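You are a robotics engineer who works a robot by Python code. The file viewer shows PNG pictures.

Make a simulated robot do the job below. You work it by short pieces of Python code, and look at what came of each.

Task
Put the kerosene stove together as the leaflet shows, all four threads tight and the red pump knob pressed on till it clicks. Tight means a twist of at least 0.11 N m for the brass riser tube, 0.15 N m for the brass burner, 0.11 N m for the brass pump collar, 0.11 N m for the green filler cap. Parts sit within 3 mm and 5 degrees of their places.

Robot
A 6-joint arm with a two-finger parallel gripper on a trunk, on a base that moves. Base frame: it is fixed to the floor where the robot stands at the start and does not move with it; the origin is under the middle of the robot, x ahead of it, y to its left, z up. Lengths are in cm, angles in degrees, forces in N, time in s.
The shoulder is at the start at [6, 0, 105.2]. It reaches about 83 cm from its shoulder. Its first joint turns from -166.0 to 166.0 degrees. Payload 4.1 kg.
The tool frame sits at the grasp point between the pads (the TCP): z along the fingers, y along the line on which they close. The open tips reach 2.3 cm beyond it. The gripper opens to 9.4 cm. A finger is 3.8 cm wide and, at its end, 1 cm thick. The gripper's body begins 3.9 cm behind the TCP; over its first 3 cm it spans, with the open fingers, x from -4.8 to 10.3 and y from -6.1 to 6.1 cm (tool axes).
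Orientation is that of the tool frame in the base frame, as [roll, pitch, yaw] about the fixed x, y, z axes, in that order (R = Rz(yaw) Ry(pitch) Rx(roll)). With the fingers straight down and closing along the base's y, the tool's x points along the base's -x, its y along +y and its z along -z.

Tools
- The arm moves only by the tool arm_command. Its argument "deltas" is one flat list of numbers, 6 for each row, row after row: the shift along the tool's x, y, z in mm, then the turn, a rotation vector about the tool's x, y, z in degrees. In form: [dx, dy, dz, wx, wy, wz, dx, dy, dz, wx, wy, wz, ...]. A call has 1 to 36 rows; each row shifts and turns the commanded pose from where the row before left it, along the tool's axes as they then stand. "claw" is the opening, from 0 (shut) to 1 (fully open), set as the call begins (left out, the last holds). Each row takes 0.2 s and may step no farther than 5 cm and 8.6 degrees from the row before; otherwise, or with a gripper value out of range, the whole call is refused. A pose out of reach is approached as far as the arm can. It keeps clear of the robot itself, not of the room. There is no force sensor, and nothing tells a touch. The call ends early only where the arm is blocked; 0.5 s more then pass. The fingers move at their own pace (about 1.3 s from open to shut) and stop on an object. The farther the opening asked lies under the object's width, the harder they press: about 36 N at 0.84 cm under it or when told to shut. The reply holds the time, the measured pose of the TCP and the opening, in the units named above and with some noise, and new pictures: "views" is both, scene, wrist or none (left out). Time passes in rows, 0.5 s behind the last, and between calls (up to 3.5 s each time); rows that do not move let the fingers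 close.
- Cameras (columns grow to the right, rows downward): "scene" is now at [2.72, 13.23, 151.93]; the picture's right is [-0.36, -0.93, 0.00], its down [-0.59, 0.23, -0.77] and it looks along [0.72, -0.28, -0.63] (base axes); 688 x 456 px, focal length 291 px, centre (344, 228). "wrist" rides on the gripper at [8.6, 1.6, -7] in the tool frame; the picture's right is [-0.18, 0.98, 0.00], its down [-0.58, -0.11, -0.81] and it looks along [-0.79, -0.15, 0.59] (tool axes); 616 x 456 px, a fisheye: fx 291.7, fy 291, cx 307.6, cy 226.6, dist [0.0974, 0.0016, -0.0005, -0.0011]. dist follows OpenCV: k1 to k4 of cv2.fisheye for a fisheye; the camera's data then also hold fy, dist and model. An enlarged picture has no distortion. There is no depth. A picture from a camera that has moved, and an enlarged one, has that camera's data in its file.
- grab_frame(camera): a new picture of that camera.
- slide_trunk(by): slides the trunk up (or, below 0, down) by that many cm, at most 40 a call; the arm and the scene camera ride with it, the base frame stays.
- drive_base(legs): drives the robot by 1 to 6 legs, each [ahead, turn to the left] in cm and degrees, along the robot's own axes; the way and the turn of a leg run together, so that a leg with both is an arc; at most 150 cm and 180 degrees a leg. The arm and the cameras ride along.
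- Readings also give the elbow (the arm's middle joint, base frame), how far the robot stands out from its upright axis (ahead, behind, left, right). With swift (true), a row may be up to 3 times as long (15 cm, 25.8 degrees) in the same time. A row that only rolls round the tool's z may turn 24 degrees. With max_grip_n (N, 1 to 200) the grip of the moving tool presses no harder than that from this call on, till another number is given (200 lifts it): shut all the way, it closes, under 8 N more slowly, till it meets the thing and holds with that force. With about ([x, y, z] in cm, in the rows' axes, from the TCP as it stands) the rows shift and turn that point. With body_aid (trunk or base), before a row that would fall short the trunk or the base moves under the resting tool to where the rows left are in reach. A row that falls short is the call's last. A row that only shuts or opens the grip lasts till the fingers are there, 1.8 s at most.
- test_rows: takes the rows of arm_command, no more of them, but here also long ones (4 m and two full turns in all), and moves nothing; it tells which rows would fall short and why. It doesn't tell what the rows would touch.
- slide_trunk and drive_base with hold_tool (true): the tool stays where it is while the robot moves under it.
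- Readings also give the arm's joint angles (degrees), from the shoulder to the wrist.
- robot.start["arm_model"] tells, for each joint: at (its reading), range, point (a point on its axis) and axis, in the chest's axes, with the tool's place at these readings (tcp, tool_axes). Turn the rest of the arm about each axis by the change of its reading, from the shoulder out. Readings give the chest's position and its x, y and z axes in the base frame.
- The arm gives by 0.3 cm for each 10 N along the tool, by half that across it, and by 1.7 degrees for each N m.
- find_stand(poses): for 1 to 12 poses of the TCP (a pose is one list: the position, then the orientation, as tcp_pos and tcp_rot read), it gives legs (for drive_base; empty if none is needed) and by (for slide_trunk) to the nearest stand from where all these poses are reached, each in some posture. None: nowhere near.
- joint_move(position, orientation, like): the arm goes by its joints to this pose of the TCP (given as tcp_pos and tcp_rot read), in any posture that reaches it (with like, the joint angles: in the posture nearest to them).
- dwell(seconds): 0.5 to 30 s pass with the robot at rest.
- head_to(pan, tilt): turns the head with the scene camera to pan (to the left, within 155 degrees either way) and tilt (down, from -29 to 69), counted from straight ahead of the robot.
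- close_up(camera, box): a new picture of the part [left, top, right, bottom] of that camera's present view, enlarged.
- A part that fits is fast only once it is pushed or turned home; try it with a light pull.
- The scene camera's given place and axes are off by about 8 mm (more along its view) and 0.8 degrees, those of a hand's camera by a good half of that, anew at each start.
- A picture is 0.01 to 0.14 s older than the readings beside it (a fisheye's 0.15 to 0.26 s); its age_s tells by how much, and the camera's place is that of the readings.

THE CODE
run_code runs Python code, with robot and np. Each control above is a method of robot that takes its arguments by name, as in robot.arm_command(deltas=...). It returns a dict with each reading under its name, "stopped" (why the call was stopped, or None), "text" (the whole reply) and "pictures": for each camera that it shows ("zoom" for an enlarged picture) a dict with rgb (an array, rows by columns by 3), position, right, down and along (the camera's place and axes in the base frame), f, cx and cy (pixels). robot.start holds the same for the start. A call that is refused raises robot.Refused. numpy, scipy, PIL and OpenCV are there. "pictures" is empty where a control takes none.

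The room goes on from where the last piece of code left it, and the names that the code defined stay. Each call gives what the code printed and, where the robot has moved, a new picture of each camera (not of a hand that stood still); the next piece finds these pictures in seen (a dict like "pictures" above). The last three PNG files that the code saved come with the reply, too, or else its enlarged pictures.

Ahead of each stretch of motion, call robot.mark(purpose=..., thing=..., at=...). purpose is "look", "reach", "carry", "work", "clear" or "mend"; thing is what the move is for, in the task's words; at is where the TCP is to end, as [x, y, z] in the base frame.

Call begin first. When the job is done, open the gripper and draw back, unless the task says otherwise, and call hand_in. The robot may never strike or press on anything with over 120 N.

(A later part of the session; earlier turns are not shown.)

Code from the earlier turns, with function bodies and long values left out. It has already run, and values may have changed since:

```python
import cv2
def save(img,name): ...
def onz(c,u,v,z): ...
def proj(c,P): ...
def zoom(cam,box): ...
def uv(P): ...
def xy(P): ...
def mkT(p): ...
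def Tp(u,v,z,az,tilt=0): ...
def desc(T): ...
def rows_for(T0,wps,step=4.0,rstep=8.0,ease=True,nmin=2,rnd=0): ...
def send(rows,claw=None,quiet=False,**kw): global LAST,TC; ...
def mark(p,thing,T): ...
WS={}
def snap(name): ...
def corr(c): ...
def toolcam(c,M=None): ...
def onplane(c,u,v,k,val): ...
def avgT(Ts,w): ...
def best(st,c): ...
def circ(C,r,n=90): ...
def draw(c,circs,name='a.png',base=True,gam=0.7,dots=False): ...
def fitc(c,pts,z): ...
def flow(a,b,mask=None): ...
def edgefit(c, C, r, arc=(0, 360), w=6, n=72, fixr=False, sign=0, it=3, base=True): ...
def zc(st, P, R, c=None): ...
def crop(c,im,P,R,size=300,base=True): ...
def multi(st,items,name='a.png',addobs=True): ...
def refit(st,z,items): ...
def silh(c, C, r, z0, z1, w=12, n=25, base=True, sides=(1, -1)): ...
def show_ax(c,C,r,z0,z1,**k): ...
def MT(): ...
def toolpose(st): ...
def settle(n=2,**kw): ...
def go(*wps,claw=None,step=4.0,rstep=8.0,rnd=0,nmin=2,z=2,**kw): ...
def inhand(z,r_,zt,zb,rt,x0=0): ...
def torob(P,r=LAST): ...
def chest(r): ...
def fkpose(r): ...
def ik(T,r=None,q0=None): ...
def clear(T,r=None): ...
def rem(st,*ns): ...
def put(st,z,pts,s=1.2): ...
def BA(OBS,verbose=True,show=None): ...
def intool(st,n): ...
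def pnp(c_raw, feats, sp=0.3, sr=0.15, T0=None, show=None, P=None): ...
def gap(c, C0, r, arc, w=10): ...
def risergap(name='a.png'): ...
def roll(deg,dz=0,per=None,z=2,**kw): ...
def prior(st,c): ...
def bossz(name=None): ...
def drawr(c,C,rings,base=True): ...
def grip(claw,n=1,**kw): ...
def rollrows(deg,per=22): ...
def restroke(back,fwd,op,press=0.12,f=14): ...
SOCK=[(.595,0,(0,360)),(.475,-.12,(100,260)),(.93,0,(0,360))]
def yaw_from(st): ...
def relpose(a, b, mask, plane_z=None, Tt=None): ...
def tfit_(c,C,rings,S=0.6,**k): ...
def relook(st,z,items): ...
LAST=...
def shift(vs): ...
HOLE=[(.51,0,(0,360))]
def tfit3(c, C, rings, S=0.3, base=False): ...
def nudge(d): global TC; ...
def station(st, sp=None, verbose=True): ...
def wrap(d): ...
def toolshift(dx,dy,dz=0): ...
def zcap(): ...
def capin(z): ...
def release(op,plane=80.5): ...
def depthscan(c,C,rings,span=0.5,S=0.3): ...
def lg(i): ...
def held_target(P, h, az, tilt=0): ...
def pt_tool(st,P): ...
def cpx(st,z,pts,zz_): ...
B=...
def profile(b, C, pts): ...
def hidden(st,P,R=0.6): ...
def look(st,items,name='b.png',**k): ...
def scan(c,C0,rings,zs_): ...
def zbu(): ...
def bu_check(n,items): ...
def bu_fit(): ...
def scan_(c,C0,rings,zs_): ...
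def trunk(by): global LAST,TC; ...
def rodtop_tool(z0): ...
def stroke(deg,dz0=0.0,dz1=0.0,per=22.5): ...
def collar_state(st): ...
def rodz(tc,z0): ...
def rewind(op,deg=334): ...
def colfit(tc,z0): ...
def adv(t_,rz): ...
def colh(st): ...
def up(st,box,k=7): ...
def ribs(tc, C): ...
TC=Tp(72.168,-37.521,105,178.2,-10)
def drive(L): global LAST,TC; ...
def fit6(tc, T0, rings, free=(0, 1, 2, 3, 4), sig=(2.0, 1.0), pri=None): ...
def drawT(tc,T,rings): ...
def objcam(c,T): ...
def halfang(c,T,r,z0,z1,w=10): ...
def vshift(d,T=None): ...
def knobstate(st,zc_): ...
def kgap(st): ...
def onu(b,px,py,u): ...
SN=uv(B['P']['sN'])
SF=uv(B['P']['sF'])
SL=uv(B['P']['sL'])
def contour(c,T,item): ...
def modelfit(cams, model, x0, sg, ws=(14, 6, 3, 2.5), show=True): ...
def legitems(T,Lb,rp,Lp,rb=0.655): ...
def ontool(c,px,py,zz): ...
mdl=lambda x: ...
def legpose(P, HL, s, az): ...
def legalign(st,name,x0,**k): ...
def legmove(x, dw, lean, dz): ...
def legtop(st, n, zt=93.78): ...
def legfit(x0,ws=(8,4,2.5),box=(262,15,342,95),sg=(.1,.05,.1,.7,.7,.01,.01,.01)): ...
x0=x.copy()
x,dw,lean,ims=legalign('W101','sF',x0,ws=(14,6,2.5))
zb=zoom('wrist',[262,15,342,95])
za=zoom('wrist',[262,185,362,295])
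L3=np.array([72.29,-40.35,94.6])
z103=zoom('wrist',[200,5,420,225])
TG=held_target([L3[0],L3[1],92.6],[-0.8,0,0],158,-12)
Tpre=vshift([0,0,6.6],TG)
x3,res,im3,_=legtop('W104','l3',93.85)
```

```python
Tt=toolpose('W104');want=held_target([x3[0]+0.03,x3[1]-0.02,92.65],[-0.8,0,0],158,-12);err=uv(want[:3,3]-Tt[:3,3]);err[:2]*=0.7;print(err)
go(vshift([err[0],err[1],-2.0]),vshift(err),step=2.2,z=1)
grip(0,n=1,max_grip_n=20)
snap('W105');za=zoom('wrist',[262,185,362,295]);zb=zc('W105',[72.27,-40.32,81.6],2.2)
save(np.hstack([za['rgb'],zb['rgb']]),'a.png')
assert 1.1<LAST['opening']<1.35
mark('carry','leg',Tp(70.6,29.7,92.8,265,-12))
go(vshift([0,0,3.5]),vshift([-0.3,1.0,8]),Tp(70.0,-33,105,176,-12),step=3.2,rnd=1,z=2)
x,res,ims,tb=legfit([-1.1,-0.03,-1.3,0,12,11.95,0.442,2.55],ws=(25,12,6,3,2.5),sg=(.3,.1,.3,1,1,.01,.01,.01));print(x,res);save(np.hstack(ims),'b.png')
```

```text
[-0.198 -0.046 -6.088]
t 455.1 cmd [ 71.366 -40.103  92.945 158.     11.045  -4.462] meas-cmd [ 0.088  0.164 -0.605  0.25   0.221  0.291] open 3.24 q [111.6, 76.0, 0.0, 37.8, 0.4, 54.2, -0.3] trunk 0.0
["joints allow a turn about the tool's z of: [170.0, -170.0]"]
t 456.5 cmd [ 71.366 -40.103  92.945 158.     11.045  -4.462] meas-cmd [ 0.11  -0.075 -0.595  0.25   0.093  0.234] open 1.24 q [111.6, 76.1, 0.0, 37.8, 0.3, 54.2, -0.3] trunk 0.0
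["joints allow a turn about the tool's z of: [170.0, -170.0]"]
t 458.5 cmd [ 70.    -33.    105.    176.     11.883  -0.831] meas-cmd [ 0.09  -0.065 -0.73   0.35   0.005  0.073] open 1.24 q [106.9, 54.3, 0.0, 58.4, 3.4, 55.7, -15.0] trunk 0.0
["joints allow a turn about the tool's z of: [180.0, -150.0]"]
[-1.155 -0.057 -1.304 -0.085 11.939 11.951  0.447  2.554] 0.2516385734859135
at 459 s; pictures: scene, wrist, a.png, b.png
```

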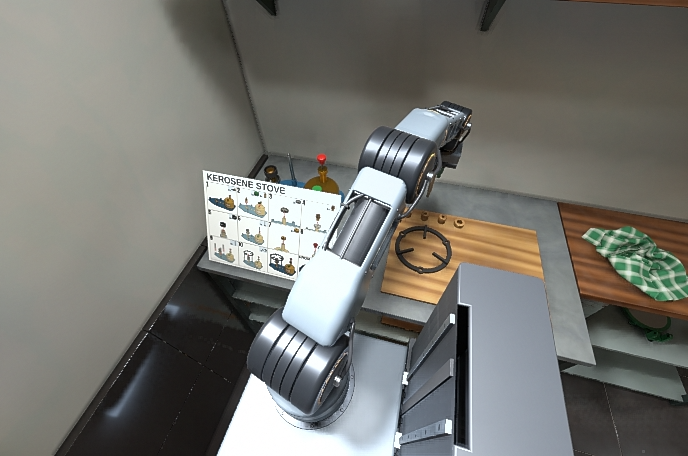

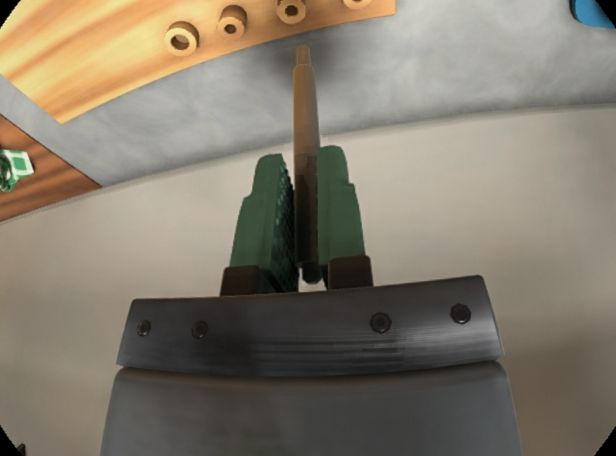

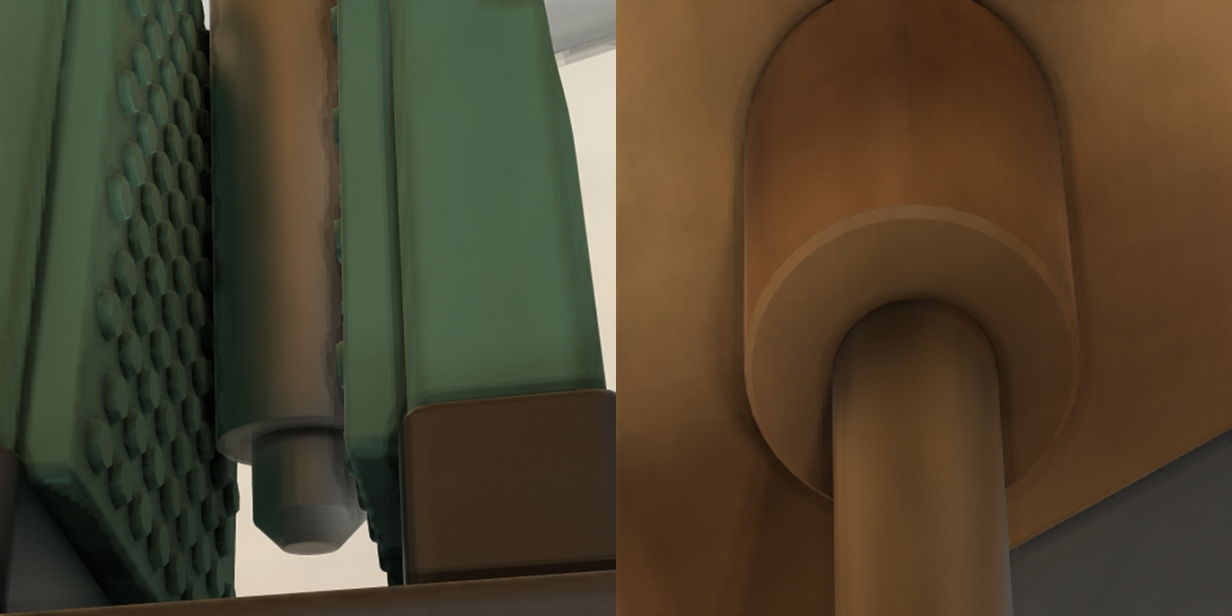

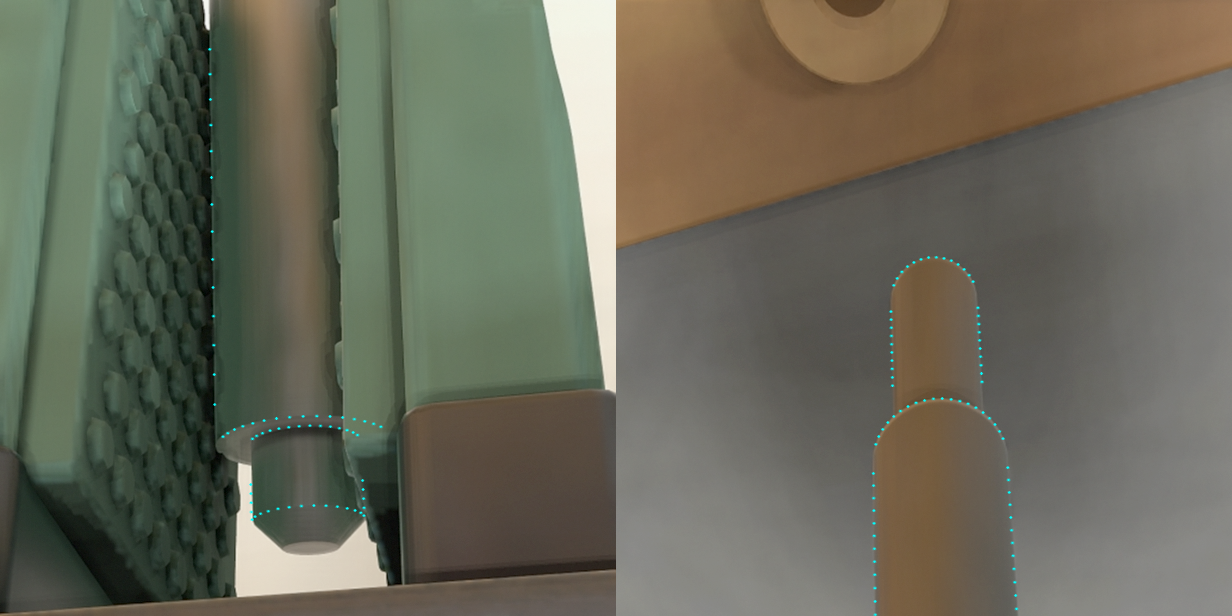

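```python
x0=x.copy();HL=mkT([*x[:5],0]);Ls=x[5]+x[7]
r=shift(9)
Th=legpose(SL+[0,0,1.3+0.6],HL,Ls,258);Te=legpose(SL+[0,0,-2.3],HL,Ls,258);print(desc(Th),clear(Th),clear(Te))
way=[legpose([68.3,-3,94.5],HL,Ls,190),legpose([67.8,6,96],HL,Ls,210),legpose([69.3,20,96.2],HL,Ls,240),legpose([70.5,28.8,95.5],HL,Ls,256),legpose([70.69,30.3,90],HL,Ls,258),Th]
for T in way: print(desc(T),clear(T))
```

```text
legs [[24.3, 0]] from 9.08 -21.3 89.72 to u 9.28
None base [8.773 3.979] [9.18  4.027] 90.25 90.2
TC [ 70.143  -7.45  105.    176.576  11.891  -0.712] meas-TC [-0.003 -0.154 -0.75   0.074 -0.005 -0.084] [106.9, 54.3, 0.0, 58.4, 3.4, 55.7, -15.0]
chest z [0.0002, 0.0004, 1.0]
[  70.456   29.667   97.167 -101.991    2.547   11.576] (array([ 75.,  68.,   0.,  46.,  12.,  62., -68.]), np.float64(0.0), 'forearm', np.float64(15.7), 'elbow', np.float64(19.3), 'upper', np.float64(24.6)) (array([ 75.,  72.,   0.,  44.,  12.,  59., -69.]), np.float64(0.0), 'forearm', np.float64(12.6), 'elbow', np.float64(16.1), 'upper', np.float64(22.3))
[  67.443   -3.096  107.49  -169.991   11.688    1.975] (array([104.,  44.,   0.,  71.,   6.,  54., -27.]), np.float64(0.0), 'forearm', np.float64(22.9), 'elbow', np.float64(31.2), 'upper', np.float64(36.8))
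[  67.027    5.617  108.99  -149.991   10.307    5.853] (array([ 97.,  41.,   0.,  75.,   9.,  55., -41.]), np.float64(0.0), 'forearm', np.float64(24.3), 'elbow', np.float64(32.8), 'upper', np.float64(38.1))
[  68.822   19.282  109.19  -119.991    6.      10.223] (array([ 84.,  47.,   0.,  63.,  11.,  63., -58.]), np.float64(0.0), 'forearm', np.float64(25.3), 'elbow', np.float64(30.6), 'upper', np.float64(35.2))
[  70.239   27.978  108.49  -103.991    2.95    11.48 ] (array([ 77.,  57.,   0.,  46.,  11.,  72., -66.]), np.float64(0.0), 'forearm', np.float64(24.3), 'elbow', np.float64(26.8), 'upper', np.float64(30.0))
[  70.458   29.469  102.99  -101.991    2.547   11.576] (array([ 76.,  63.,   0.,  45.,  12.,  67., -67.]), np.float64(0.0), 'forearm', np.float64(20.1), 'elbow', np.float64(23.1), 'upper', np.float64(27.3))
[  70.456   29.667   97.167 -101.991    2.547   11.576] (array([ 75.,  68.,   0.,  46.,  12.,  62., -68.]), np.float64(0.0), 'forearm', np.float64(15.7), 'elbow', np.float64(19.3), 'upper', np.float64(24.6))
at 461 s; pictures: scene, wrist
```

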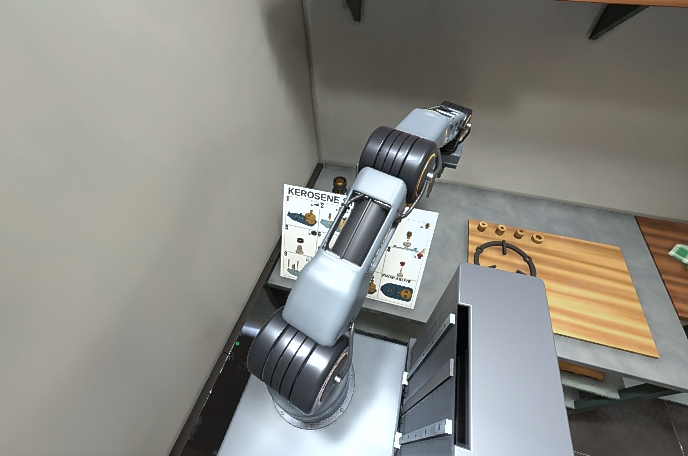

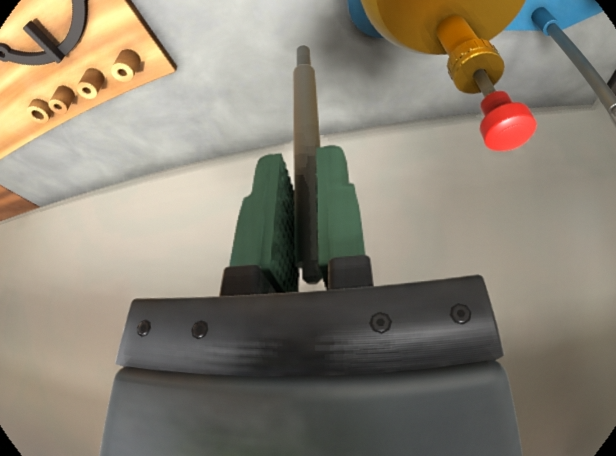

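```python
go(*way,step=3.8,rnd=1,z=3)
snap('W106')
o=look('W106',[('sL',SOCK),('sN',[(0.93,0,(-110,110))])],'b.png');station('W106')
x,dw,lean,ims=legalign('W106','sL',x0);save(np.hstack(ims),'a.png')
```

```text
t 464.3 cmd [  70.456   29.667   97.167 -101.991    2.547   11.576] meas-cmd [ 0.251 -0.274 -0.877 -0.059  0.058  0.148] open 1.24 q [75.6, 69.1, 0.0, 44.5, 12.3, 61.4, -68.8] trunk 0.0
["joints allow a turn about the tool's z of: [240.0, -100.0]"]
sN out of view
sL [70.56  30.733 82.277] moved [-0.129  0.236] score 0.49
W106 tool-cmd [ 0.32  -0.338 -0.672 -0.03   0.022  0.035] res {'sL': [-0.5, -0.3]}
leg [-1.144 -0.052 -1.308 -0.095 11.942 11.938  0.44   2.564] res 0.21 
socket from pin end (table axes) [-0.315  0.341 -1.233] leg lean (deg, foot toward u,v) [0.01 0.04]
at 464 s; pictures: scene, wrist, b.png, a.png
```

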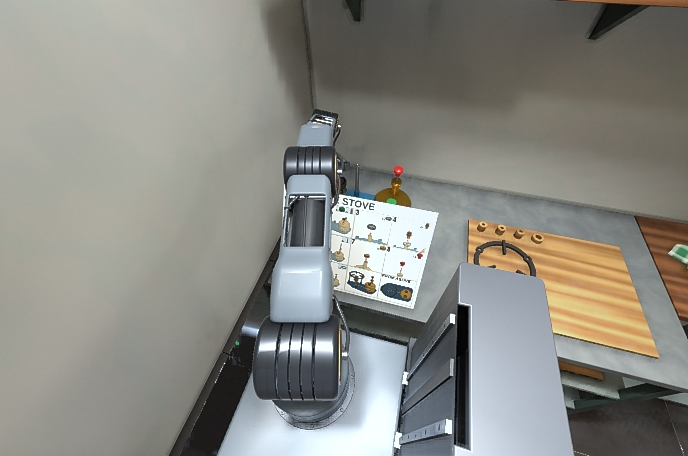

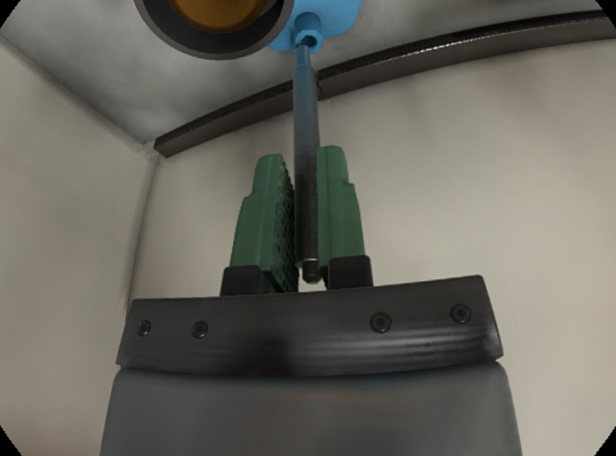

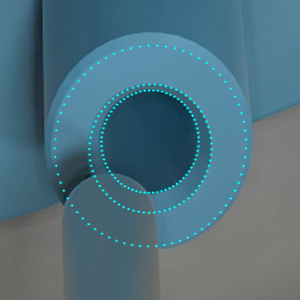

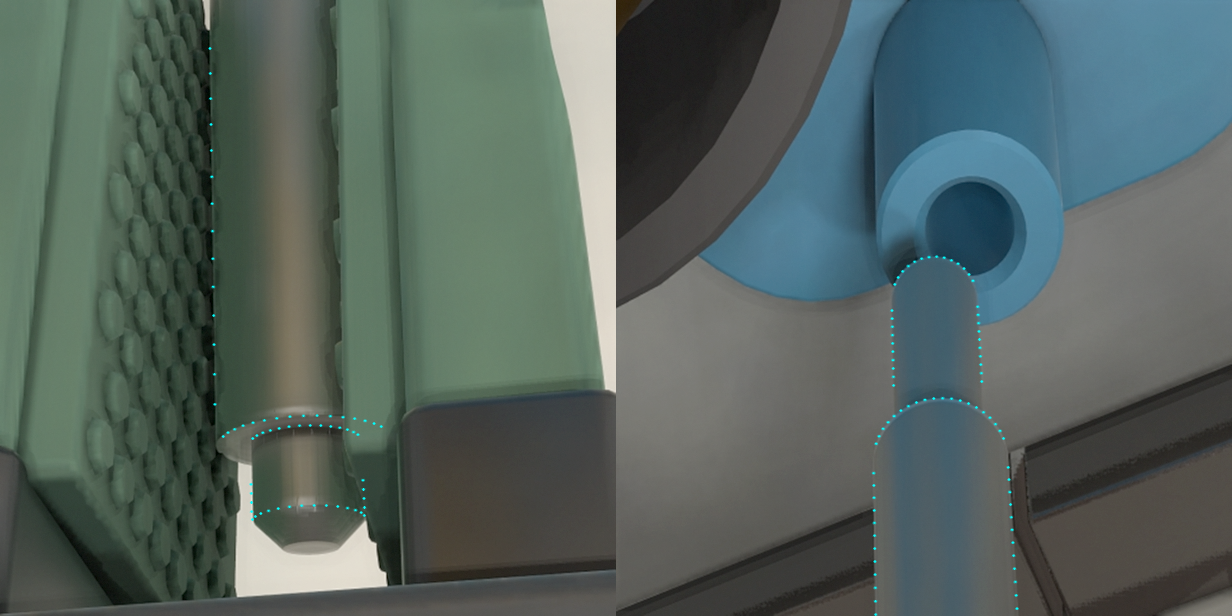

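```python
x0=x.copy()
go(vshift([-0.24,0.2,-0.85]),step=0.35,z=2)
snap('W107')
o=look('W107',[('sL',[(0.598,0,(-110,110)),(0.93,0,(-110,110)),(0.478,-0.12,[(60,100),(260,300)])])],'b.png');station('W107')
x,dw,lean,ims=legalign('W107','sL',x0);save(ims[1],'a.png')
```

```text
t 465.8 cmd [  70.216   29.867   96.317 -101.991    2.547   11.576] meas-cmd [ 0.094 -0.088 -0.617 -0.059  0.058  0.148] open 1.24 q [75.2, 68.9, 0.0, 46.0, 12.4, 60.0, -68.7] trunk 0.0
["joints allow a turn about the tool's z of: [240.0, -100.0]"]
sL [70.655 30.653 82.277] moved [-0.033  0.156] score 0.59
W107 tool-cmd [ 0.171 -0.202 -0.483 -0.005  0.02   0.039] res {'sL': [-0.2, -0.2]}
leg [-1.09  -0.039 -1.339 -0.032 11.752 11.927  0.441  2.574] res 0.25 
socket from pin end (table axes) [ 0.075  0.015 -0.593] leg lean (deg, foot toward u,v) [0.11 0.21]
at 466 s; pictures: scene, wrist, b.png, a.png
```

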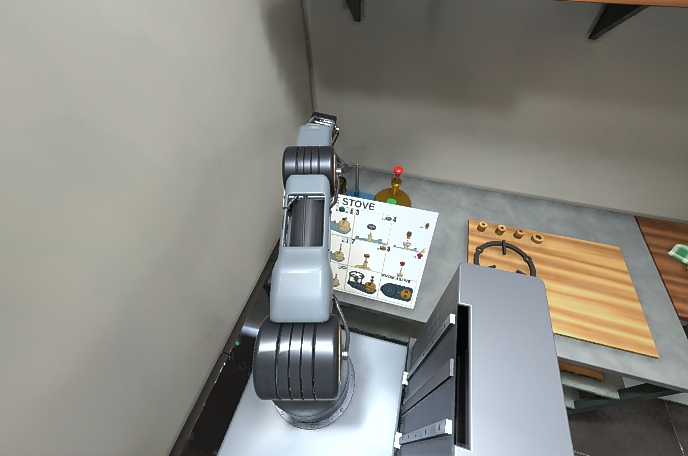

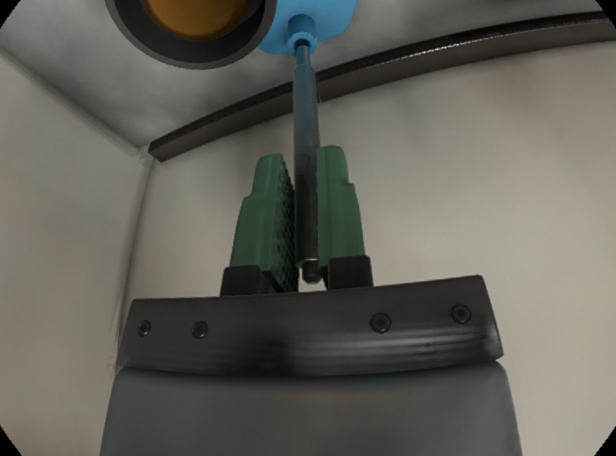

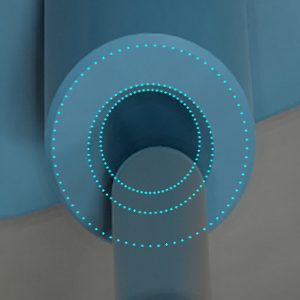

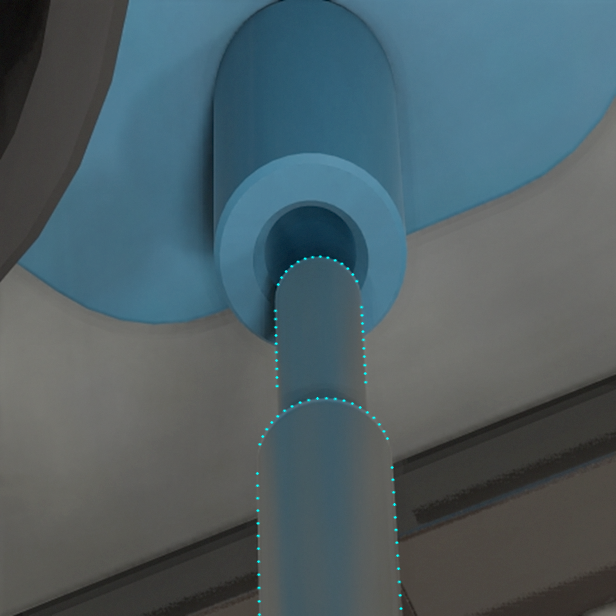

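```python
x0=x.copy()
go(vshift([0.06,0.0,-0.3]),vshift([0.06,0.0,-1.4]),step=0.38,z=2)
snap('W108');WS['W108']['contact']=True
o=look('W108',[('sL',[(0.598,0,(-110,110)),(0.93,0,(-110,110))])],None);station('W108')
x,dw,lean,ims=legalign('W108','sL',x0,ws=(14,6,2.5));save(ims[1],'a.png')
```

```text
t 467.7 cmd [  70.276   29.867   94.917 -101.991    2.547   11.576] meas-cmd [ 0.141 -0.048 -0.677 -0.159 -0.138  0.09 ] open 1.24 q [75.2, 70.7, 0.0, 45.0, 12.5, 59.4, -68.8] trunk 0.0
["joints allow a turn about the tool's z of: [240.0, -100.0]"]
sL [70.646 30.489 82.277] moved [-0.042 -0.008] score 0.77
W108 tool-cmd [ 0.205 -0.114 -0.728 -0.112 -0.161  0.082] res {'sL': [-0.0, 0.0]}
leg [-1.39  -0.115 -1.164 -0.345 13.15  11.9    0.447  2.631] res 0.50 
socket from pin end (table axes) [ 0.032 -0.059  1.189] leg lean (deg, foot toward u,v) [-0.68 -1.04]
at 468 s; pictures: scene, wrist, a.png
```

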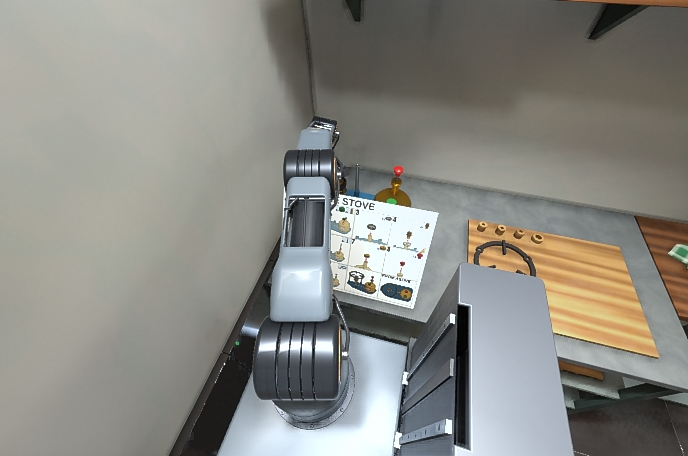

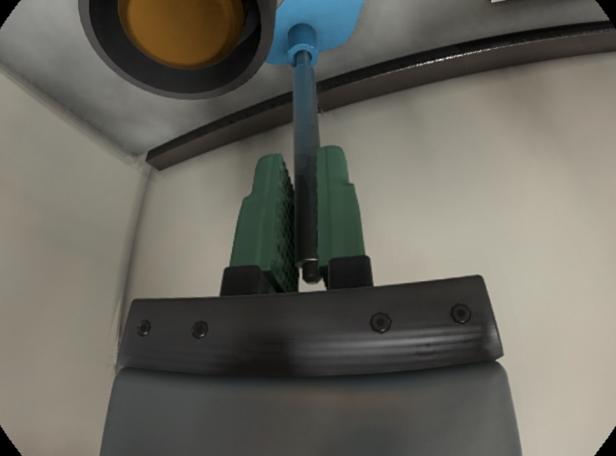

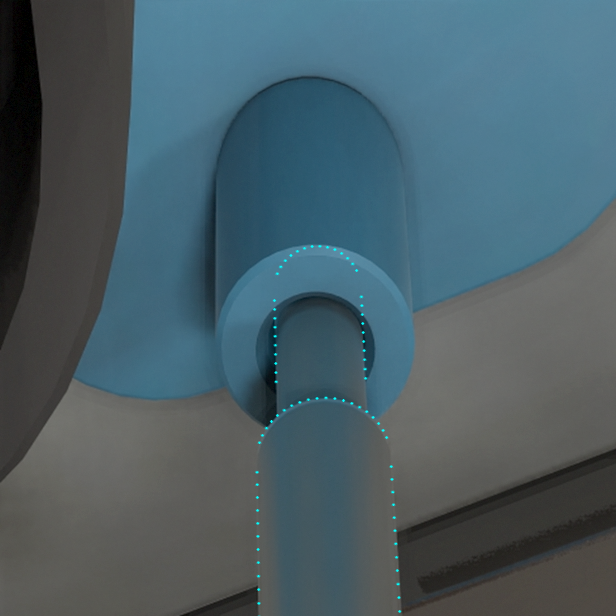

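```python
go(vshift([-0.03,0,-1.87]),step=0.55,z=2)
snap('W109');WS['W109']['contact']=True
zb=zoom('wrist',[262,15,342,95]);za=zoom('wrist',[262,185,362,295]);save(np.hstack([za['rgb'],zb['rgb']]),'a.png')
# trivet, seen from the head
s=robot.grab_frame(camera='scene')['pictures']['scene'];z=zoom('scene',[455,225,555,295]);save(z['rgb'],'b.png')
```

```text
t 469.4 cmd [  70.246   29.867   93.047 -101.991    2.547   11.576] meas-cmd [ 0.071 -0.268 -0.417 -0.059  0.042  0.551] open 1.24 q [75.3, 72.6, 0.0, 44.4, 13.0, 58.1, -69.5] trunk 0.0
["joints allow a turn about the tool's z of: [240.0, -100.0]"]
at 469 s; pictures: scene, wrist, a.png, b.png
```

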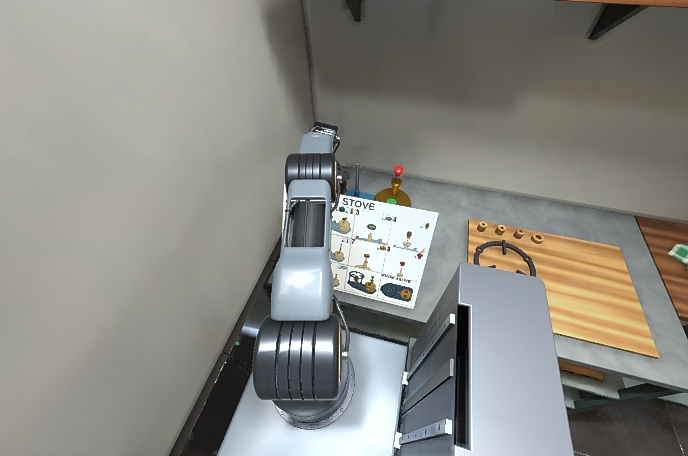

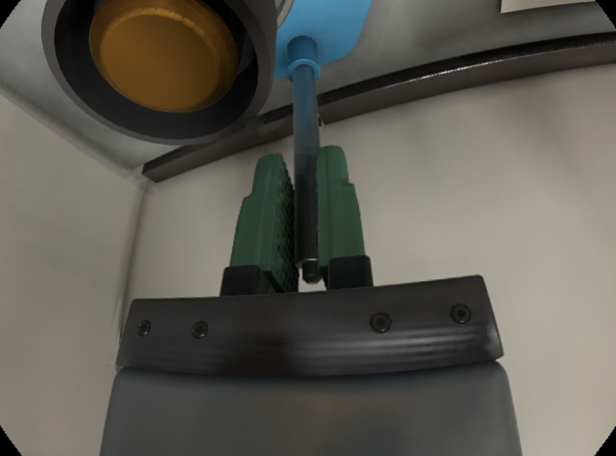

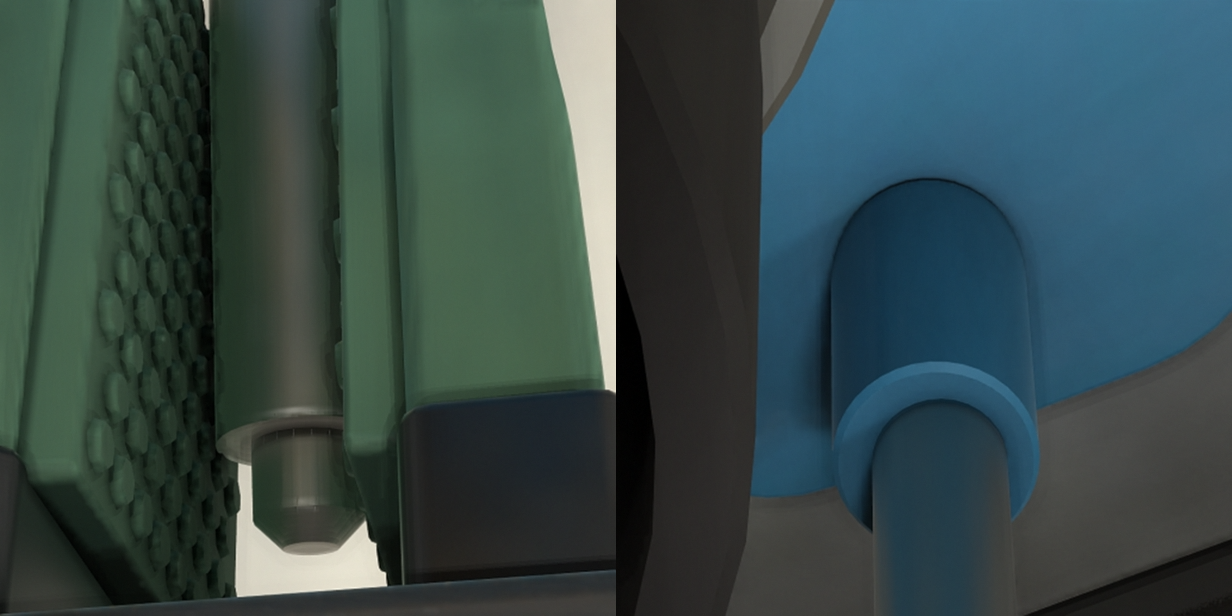

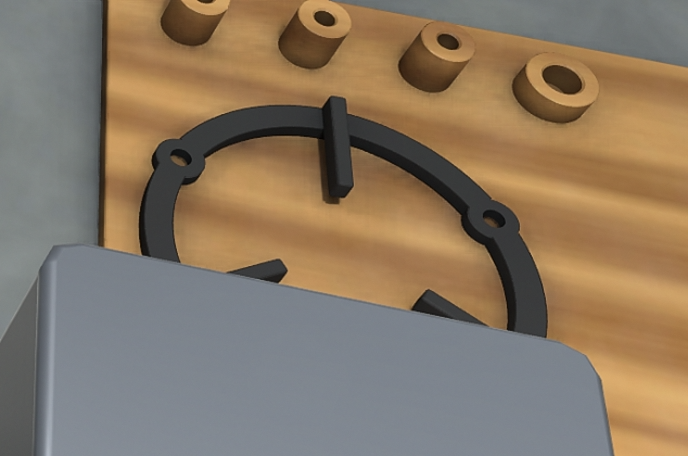

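```python
mark('clear','leg',Tp(68.5,18,105.5,272,-5))
grip(2.8/9.4,n=1,quiet=True)
go(vshift([0,-0.3,5.8]),step=2.9,z=1,quiet=True)
snap('W110');z110=zoom('wrist',[200,5,420,225])
go(Tp(70,27,102.5,260,-11),Tp(68.3,18,105.7,274,-4),step=4,rnd=1,z=0)
TCn=np.mean([uv(B['P'][n]) for n in ('hN','hL','hR')],0);angs=[np.degrees(np.arctan2(*(uv(B['P'][n])-TCn)[1::-1])) for n in ('hL','hN','hR')];print(TCn,angs)
SCn=np.mean([SN,SF,SL],0);print(SCn,[np.degrees(np.arctan2(*(P-SCn)[1::-1])) for P in (SL,SN,SF)])
G=TCn+5.4*np.array([np.cos(np.radians(120.2)),np.sin(np.radians(120.2)),0])
TG=Tp(G[0],G[1],82.5,300.2);Tpre=Tp(G[0],G[1],87.5,300.2)
mark('reach','trivet',TG)
r=shift(-4)
way=[Tp(65.5,-10,105.5,284,-1),Tp(60.5,-22,101,294),Tp(56.8,-28.8,93.5,300),Tpre]
for T in way+[TG,Tp(65.8,24.86,96.8,328),Tp(65.8,24.86,105.5,328)]: print(desc(T),clear(T))
t=robot.test_rows(deltas=[float(v) for v in rows_for(TC,way+[TG],8,16).ravel()]);print(t['text'])
save(z110['rgb'],'a.png')
```

```text
["joints allow a turn about the tool's z of: [240.0, -100.0]"]
["joints allow a turn about the tool's z of: [240.0, -100.0]"]
t 473.1 cmd [ 68.3    18.    105.7   -86.     -0.279   3.987] meas-cmd [ 0.062 -0.24  -0.7   -0.15   0.004  0.1  ] open 2.75 q [83.8, 52.8, 0.0, 59.1, 4.3, 68.0, -89.0] trunk 0.0
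["joints allow a turn about the tool's z of: [260.0, -80.0]"]
[ 58.708 -35.077  80.127] [np.float64(60.23214601648823), np.float64(-179.71202872072635), np.float64(-59.702221035927)]
[70.371 21.999 82.268] [np.float64(87.86351113503102), np.float64(-152.20537919660245), np.float64(-32.0161331034723)]
legs [[np.float64(-1.0), np.float64(0.51)], [-12.9, 0]] from 8.97 3.9 90.22 to u 9.14
None base [  9.473 -10.859] [  9.384 -10.757] 90.85 90.74
TC [ 68.344   3.866 105.7   -85.64   -0.304   3.985] meas-TC [-0.062  0.008 -0.67  -0.11   0.015 -0.099] [83.7, 52.9, 0.0, 59.1, 4.3, 68.0, -88.9]
chest z [0.0, -0.0004, 1.0]
[ 65.5   -10.    105.5   -76.     -0.242   0.97 ] (array([  96.,   46.,    0.,   71.,    1.,   63., -110.]), np.float64(0.0), 'forearm', np.float64(22.3), 'elbow', np.float64(29.8), 'upper', np.float64(35.6))
[ 60.5 -22.  101.  -66.   -0.   -0. ] (array([ 109.,   45.,    0.,   81.,   -0.,   54., -133.]), np.float64(0.0), 'forearm', np.float64(20.4), 'elbow', np.float64(29.9), 'upper', np.float64(36.6))
[ 56.8 -28.8  93.5 -60.   -0.   -0. ] (array([ 118.,   52.,    0.,   83.,   -0.,   45., -147.]), np.float64(0.0), 'forearm', np.float64(20.4), 'elbow', np.float64(27.7), 'upper', np.float64(34.6))
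[ 55.992 -30.41   87.5   -59.8    -0.     -0.   ] (array([ 120.,   60.,    0.,   80.,   -0.,   40., -149.]), np.float64(0.0), 'forearm', np.float64(19.7), 'elbow', np.float64(24.7), 'upper', np.float64(31.4))
[ 55.992 -30.41   82.5   -59.8    -0.     -0.   ] (array([ 120.,   67.,    0.,   76.,   -0.,   37., -149.]), np.float64(0.0), 'forearm', np.float64(18.5), 'elbow', np.float64(21.8), 'upper', np.float64(28.2))
[ 65.8   24.86  96.8  -32.    -0.    -0.  ] (array([  63.,   72.,    0.,   37.,   -0.,   71., -120.]), np.float64(0.0), 'forearm', np.float64(13.8), 'elbow', np.float64(18.5), 'upper', np.float64(24.0))
[ 65.8   24.86 105.5  -32.    -0.    -0.  ] (array([  63.,   66.,    0.,   34.,   -0.,   80., -120.]), np.float64(0.0), 'forearm', np.float64(20.6), 'elbow', np.float64(23.6), 'upper', np.float64(26.8))
every row is in reach
at 475 s; pictures: scene, wrist, a.png
```

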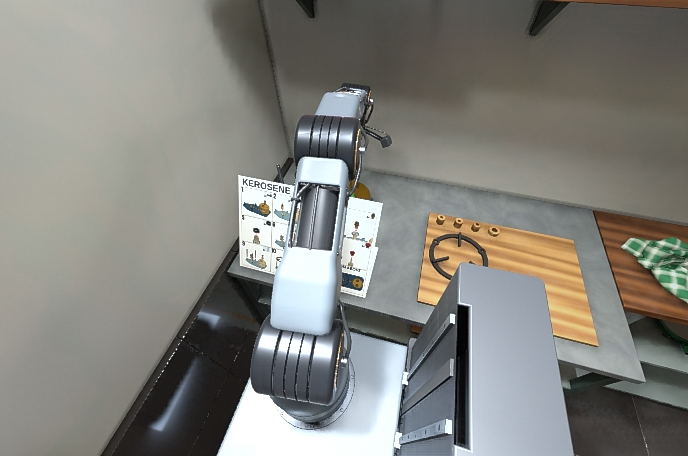

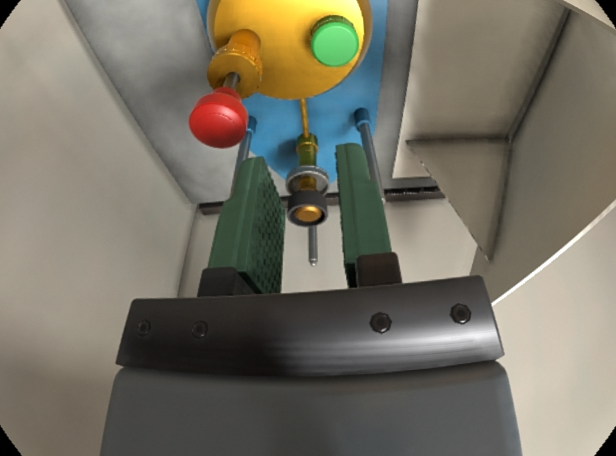

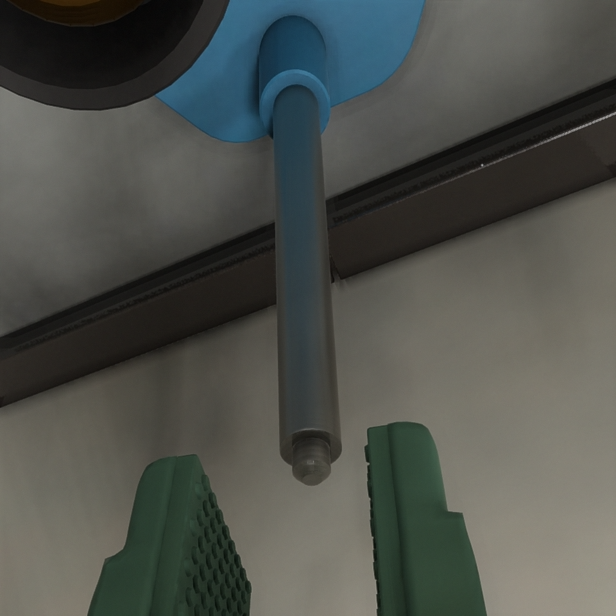

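```python
go(*way,step=4.2,rnd=2,z=3,claw=2.6/9.4)
snap('W111')
o=look('W111',[('hN',HOLE),('hL',HOLE),('hR',HOLE)],'a.png');station('W111')
Z111=zc('W111',[G[0],G[1],80.5],4.5);save(Z111['rgb'],'b.png')
```

```text
t 478.2 cmd [ 55.992 -30.41   87.5   -59.8     0.      0.   ] meas-cmd [ 0.142 -0.061 -0.6    0.15  -0.497  0.057] open 2.64 q [119.5, 61.0, 0.0, 78.6, -0.2, 40.7, -148.9] trunk 0.0
["joints allow a turn about the tool's z of: [320.0, -20.0]"]
hR out of view
hN [ 49.984 -34.999  80.127] moved [-0.227  0.121] score 0.91
hL [ 62.867 -27.483  80.131] moved [-0.056  0.224] score 0.81
W111 tool-cmd [ 0.252 -0.118 -0.564  0.071 -0.28  -0.025] res {'hN': [-0.3, -0.1], 'hL': [0.2, -0.3]}
at 478 s; pictures: scene, wrist, a.png, b.png
```

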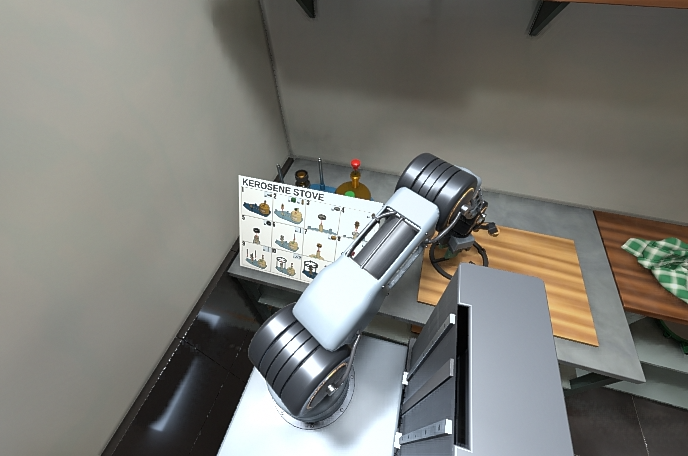

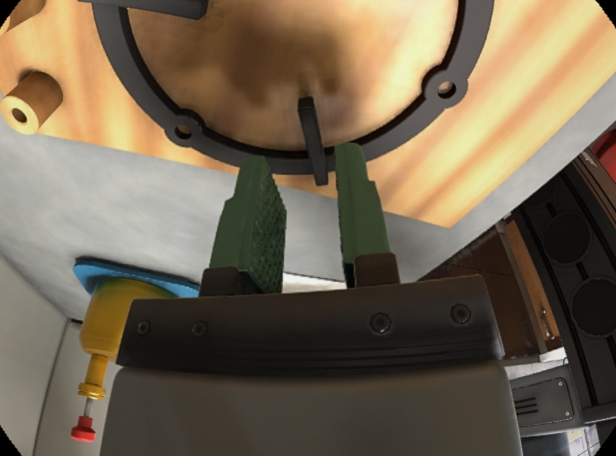

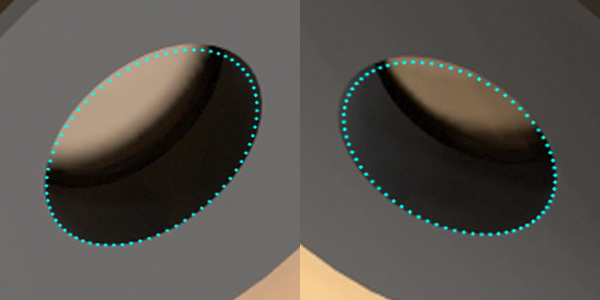

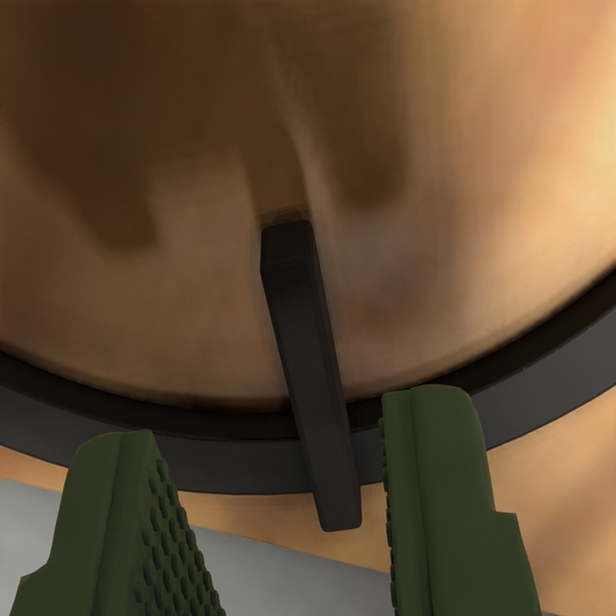

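```python
for n in ('hN','hL'):
    z=zc('W111',uv(B['P'][n]),1.6);b=best('W111',z);C,r_,e,px=edgefit(b,uv(B['P'][n]),0.52,w=8);print(n,C,r_,e);put('W111',z,{n:px},1.0)
    print('  boss',edgefit(b,C,1.1,arc=[(-50,50),(130,230)],w=14)[:3])
station('W111')
bw=best('W111',WS['W111']['cam'])
print('ring inner',edgefit(bw,TCn,7.85,arc=[(80,110),(130,160),(200,230),(250,280)],w=5)[:3])
print('ring outer',edgefit(bw,TCn,9.15,arc=[(80,110),(130,160),(200,230),(250,280)],w=5)[:3])
z=zc('W111',[G[0]-0.5,G[1]+1,80.6],3.0);b=best('W111',z);Zarm=z
save((255*(z['rgb']/255.)**.5).astype('uint8'),'a.png')
z2=zoom('wrist',[70,0,230,60]);save((255*(z2['rgb']/255.)**.6).astype('uint8'),'b.png')
```

```text
hN [ 50.211 -35.132  80.127] 0.5177596456568596 0.11606873499721772
  boss (array([ 50.203, -35.132,  80.127]), np.float64(1.143227040227146), 0.2395992033189494)
hL [ 62.936 -27.715  80.131] 0.5182805192701202 0.1684769552525018
  boss (array([ 62.939, -27.721,  80.131]), np.float64(1.146855016100427), 0.1790543118580613)
W111 tool-cmd [ 0.243 -0.103 -0.571  0.077 -0.278 -0.021] res {'hN': [-0.4, -0.2], 'hL': [0.2, -0.2]}
ring inner (array([ 58.745, -35.12 ,  80.127]), np.float64(7.81392960256043), 0.04399830014831538)
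ring outer (array([ 58.745, -35.113,  80.127]), np.float64(9.184391698824635), 0.0443115023157092)
at 478 s; pictures: a.png, b.png
```

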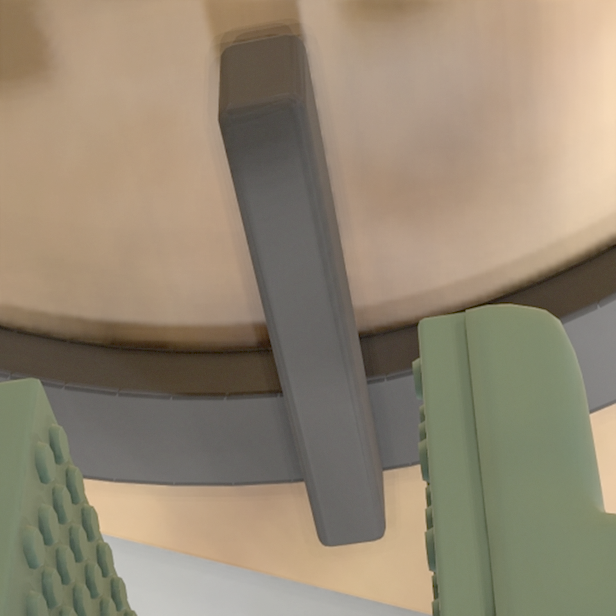

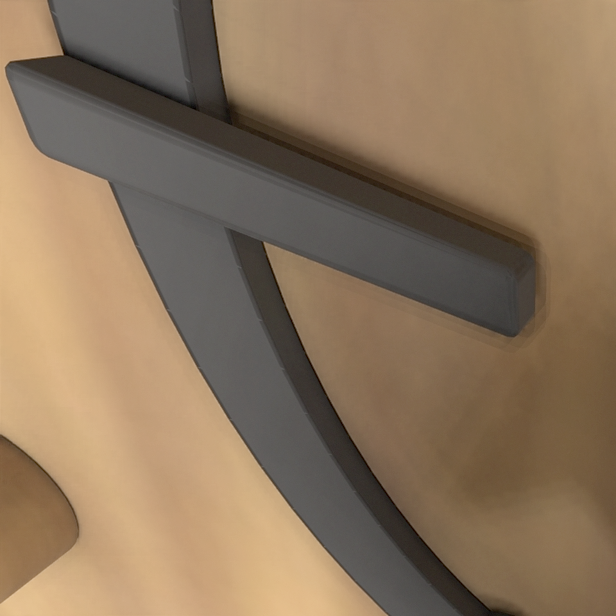

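```python
TCn=np.array([58.725,-35.095,80.127])
def armco(b,px,z,ang):
    P=uv(onz(b,*px,z))-TCn;a=np.radians(ang);return np.array([P[0]*np.cos(a)+P[1]*np.sin(a),-P[0]*np.sin(a)+P[1]*np.cos(a)]).round(2)
b2=best('W111',z2)
for z_ in (79.9,80.13,80.4): print('bottom',z_,[armco(b,p,z_,120.2) for p in ((222,48),(303,37))],[armco(b2,p,z_,0.2) for p in ((535,251),(535,313),(66,56))])
for z_ in (80.9,81.1,81.3,81.5): print('top',z_,[armco(b,p,z_,120.2) for p in ((220,119),(304,106),(321,546),(386,538))],[armco(b2,p,z_,0.2) for p in ((519,266),(517,338),(7,64),(36,150))])
print(uv(b['position']))
```

```text
bottom 79.9 [array([ 3.83, -0.38]), array([3.87, 0.38])] [array([ 3.68, -0.32]), array([3.67, 0.42]), array([ 9.29, -0.27])]
bottom 80.13 [array([ 3.71, -0.35]), array([3.74, 0.4 ])] [array([ 3.62, -0.38]), array([3.61, 0.35]), array([ 9.15, -0.33])]
bottom 80.4 [array([ 3.56, -0.31]), array([3.6 , 0.42])] [array([ 3.56, -0.45]), array([3.55, 0.26]), array([ 8.98, -0.4 ])]
top 80.9 [array([ 3.94, -0.4 ]), array([3.95, 0.36]), array([ 9.53, -0.4 ]), array([9.54, 0.37])] [array([ 3.65, -0.35]), array([3.68, 0.49]), array([ 9.35, -0.23]), array([9.39, 0.5 ])]
top 81.1 [array([ 3.82, -0.37]), array([3.83, 0.38]), array([ 9.33, -0.37]), array([9.34, 0.39])] [array([ 3.61, -0.41]), array([3.64, 0.42]), array([ 9.21, -0.29]), array([9.25, 0.43])]
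top 81.3 [array([ 3.7 , -0.34]), array([3.72, 0.4 ]), array([ 9.12, -0.34]), array([9.13, 0.41])] [array([ 3.56, -0.46]), array([3.59, 0.35]), array([ 9.07, -0.35]), array([9.11, 0.36])]
top 81.5 [array([ 3.58, -0.31]), array([3.6 , 0.42]), array([ 8.92, -0.31]), array([8.93, 0.43])] [array([ 3.51, -0.52]), array([3.54, 0.28]), array([ 8.94, -0.41]), array([8.98, 0.29])]
[ 59.247 -39.115  93.813]
at 478 s; pictures: none, as the robot has not moved
```

```python
a=np.radians(120.2);Gp=TCn+5.45*np.array([np.cos(a),np.sin(a),0])+0.02*np.array([-np.sin(a),np.cos(a),0]);Gp[2]=82.15
Tt=toolpose('W111');err=Gp-uv(Tt[:3,3]);print(err);err[:2]*=0.75
go(vshift([err[0],err[1],-2.0]),vshift(err),step=1.8,z=2,claw=2.0/9.4)
snap('W112');o=look('W112',[('hN',[(.518,0,(0,360))]),('hL',[(.518,0,(0,360))])],'a.png');station('W112')
print('grasp point in tool',pt_tool('W112',Gp),'centre',pt_tool('W112',TCn))
```

```text
[-0.269  0.118 -4.779]
t 480.4 cmd [ 55.79  -30.321  82.721 -59.8     0.     -0.   ] meas-cmd [-0.087 -0.049 -0.621  0.05  -0.014  0.223] open 2.06 q [119.7, 67.1, 0.0, 76.5, 0.4, 36.5, -149.6] trunk 0.0
["joints allow a turn about the tool's z of: [320.0, -20.0]"]
hN [ 49.978 -35.048  80.127] moved [-0.233  0.072] score 1.14
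hL [ 62.974 -27.498  80.131] moved [0.051 0.209] score 1.22
W112 tool-cmd [ 0.     0.013 -0.619  0.089  0.043  0.103] res {'hN': [-0.4, -0.7], 'hL': [0.3, 0.3]}
grasp point in tool [ 0.164 -0.108 -0.048] centre [ 5.616 -0.117  1.968]
at 480 s; pictures: scene, wrist, a.png
```

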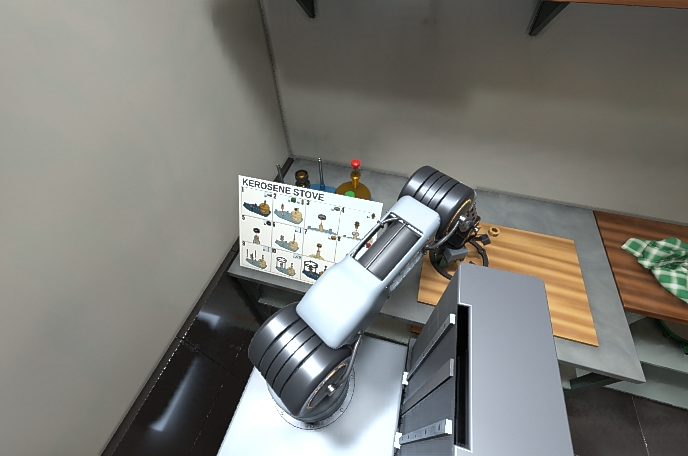

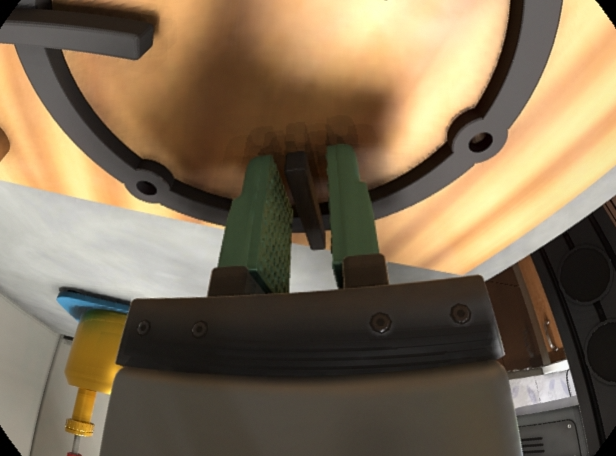

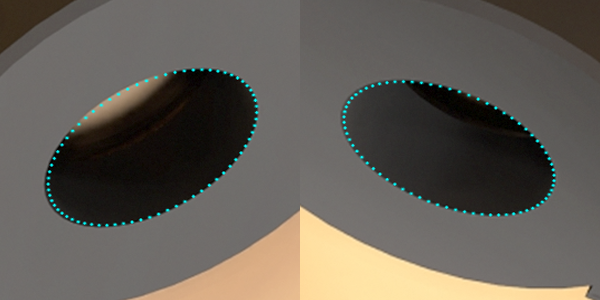

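```python
send(np.array([[0.8,-0.9,0,0,0,0],[0,0,0,0,0,0]]),claw=0,max_grip_n=40)
# trivet frame: origin at the centre of the ring's top face, z down, x from the gripped arm toward the centre
HOLES=np.array([[-4.25,7.361,0],[-4.25,-7.361,0],[8.5,0,0]])
def ringitem(T,c,r,a0,a1,n):
    pc=np.linalg.inv(T)@np.r_[c['position'],1];b0=np.degrees(np.arctan2(pc[1],pc[0]));return ('r',r,0,(a0-b0,a1-b0),n)
def trivfit(x0,ws=(10,5,2.5),sg=(.3,.3,.2,2,2,2)):
    T0=mkT(x0);cams=[]
    w=toolcam(robot.grab_frame(camera='wrist')['pictures']['wrist'])
    for P,hf in ((HOLES[0],45),(HOLES[1],45),([0.3,8.5,0],55),([-0.8,-8.5,0],55)):
        p=proj(w,(T0@np.r_[P,1])[:3])[0];x_=np.clip(p[0]-hf,0,616-2*hf);y_=np.clip(p[1]-hf,0,456-2*hf);cams.append(toolcam(zoom('wrist',[x_,y_,x_+2*hf,y_+2*hf])))
    def m(x):
        T=mkT(x[:6]);it=[]
        for k in (0,1):
            Th_=T@mkT([*HOLES[k],0,0,0]);it+=[(k,Th_,('r',0.518,0,(0,350),30)),(k,Th_,('r',1.145,0,(150,215),8))]
        it+=[(2,T,ringitem(T,cams[2],7.815,76,104,20)),(2,T,ringitem(T,cams[2],9.185,76,104,20)),(3,T,ringitem(T,cams[3],7.815,255,280,20)),(3,T,ringitem(T,cams[3],9.185,255,280,20))]
        return it
    x,res,ims=modelfit(cams,m,x0,sg,ws=ws);return x,res,np.hstack([cv2.resize(i,(400,400),interpolation=cv2.INTER_AREA) for i in ims])
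xa,res,ima=trivfit([5.53,-0.02,1.97,0,0,0],ws=(20,10,5,2.5));print('on the board',xa,res)
mark('carry','trivet',Tp(65.7,24.9,96.6,328))
go(vshift([0,0,4.0]),step=1.3,z=3)
xb,res,imb=trivfit(xa,ws=(25,12,5,2.5));print('lifted',xb,res)
save(np.vstack([ima,imb]),'a.png')
```

```text
t 481.3 cmd [ 55.908 -30.345  82.721 -59.8     0.     -0.   ] meas-cmd [ 0.012  0.015 -0.561  0.15  -0.015  0.223] open 0.75 q [119.7, 67.4, 0.0, 76.0, 0.4, 36.7, -149.6] trunk 0.0
["joints allow a turn about the tool's z of: [320.0, -20.0]"]
on the board [ 5.465 -0.063  1.946 -0.431  0.282 -0.315] 0.2868605709712585
t 483.0 cmd [ 55.908 -30.345  86.721 -59.8     0.     -0.   ] meas-cmd [-0.063  0.058 -0.601  0.05  -0.101  0.173] open 0.75 q [119.6, 61.4, 0.0, 79.4, 0.1, 39.4, -149.2] trunk 0.0
["joints allow a turn about the tool's z of: [320.0, -20.0]"]
lifted [ 5.468 -0.074  1.944 -0.466  0.294 -0.317] 0.2672812440781318
at 483 s; pictures: scene, wrist, a.png
```

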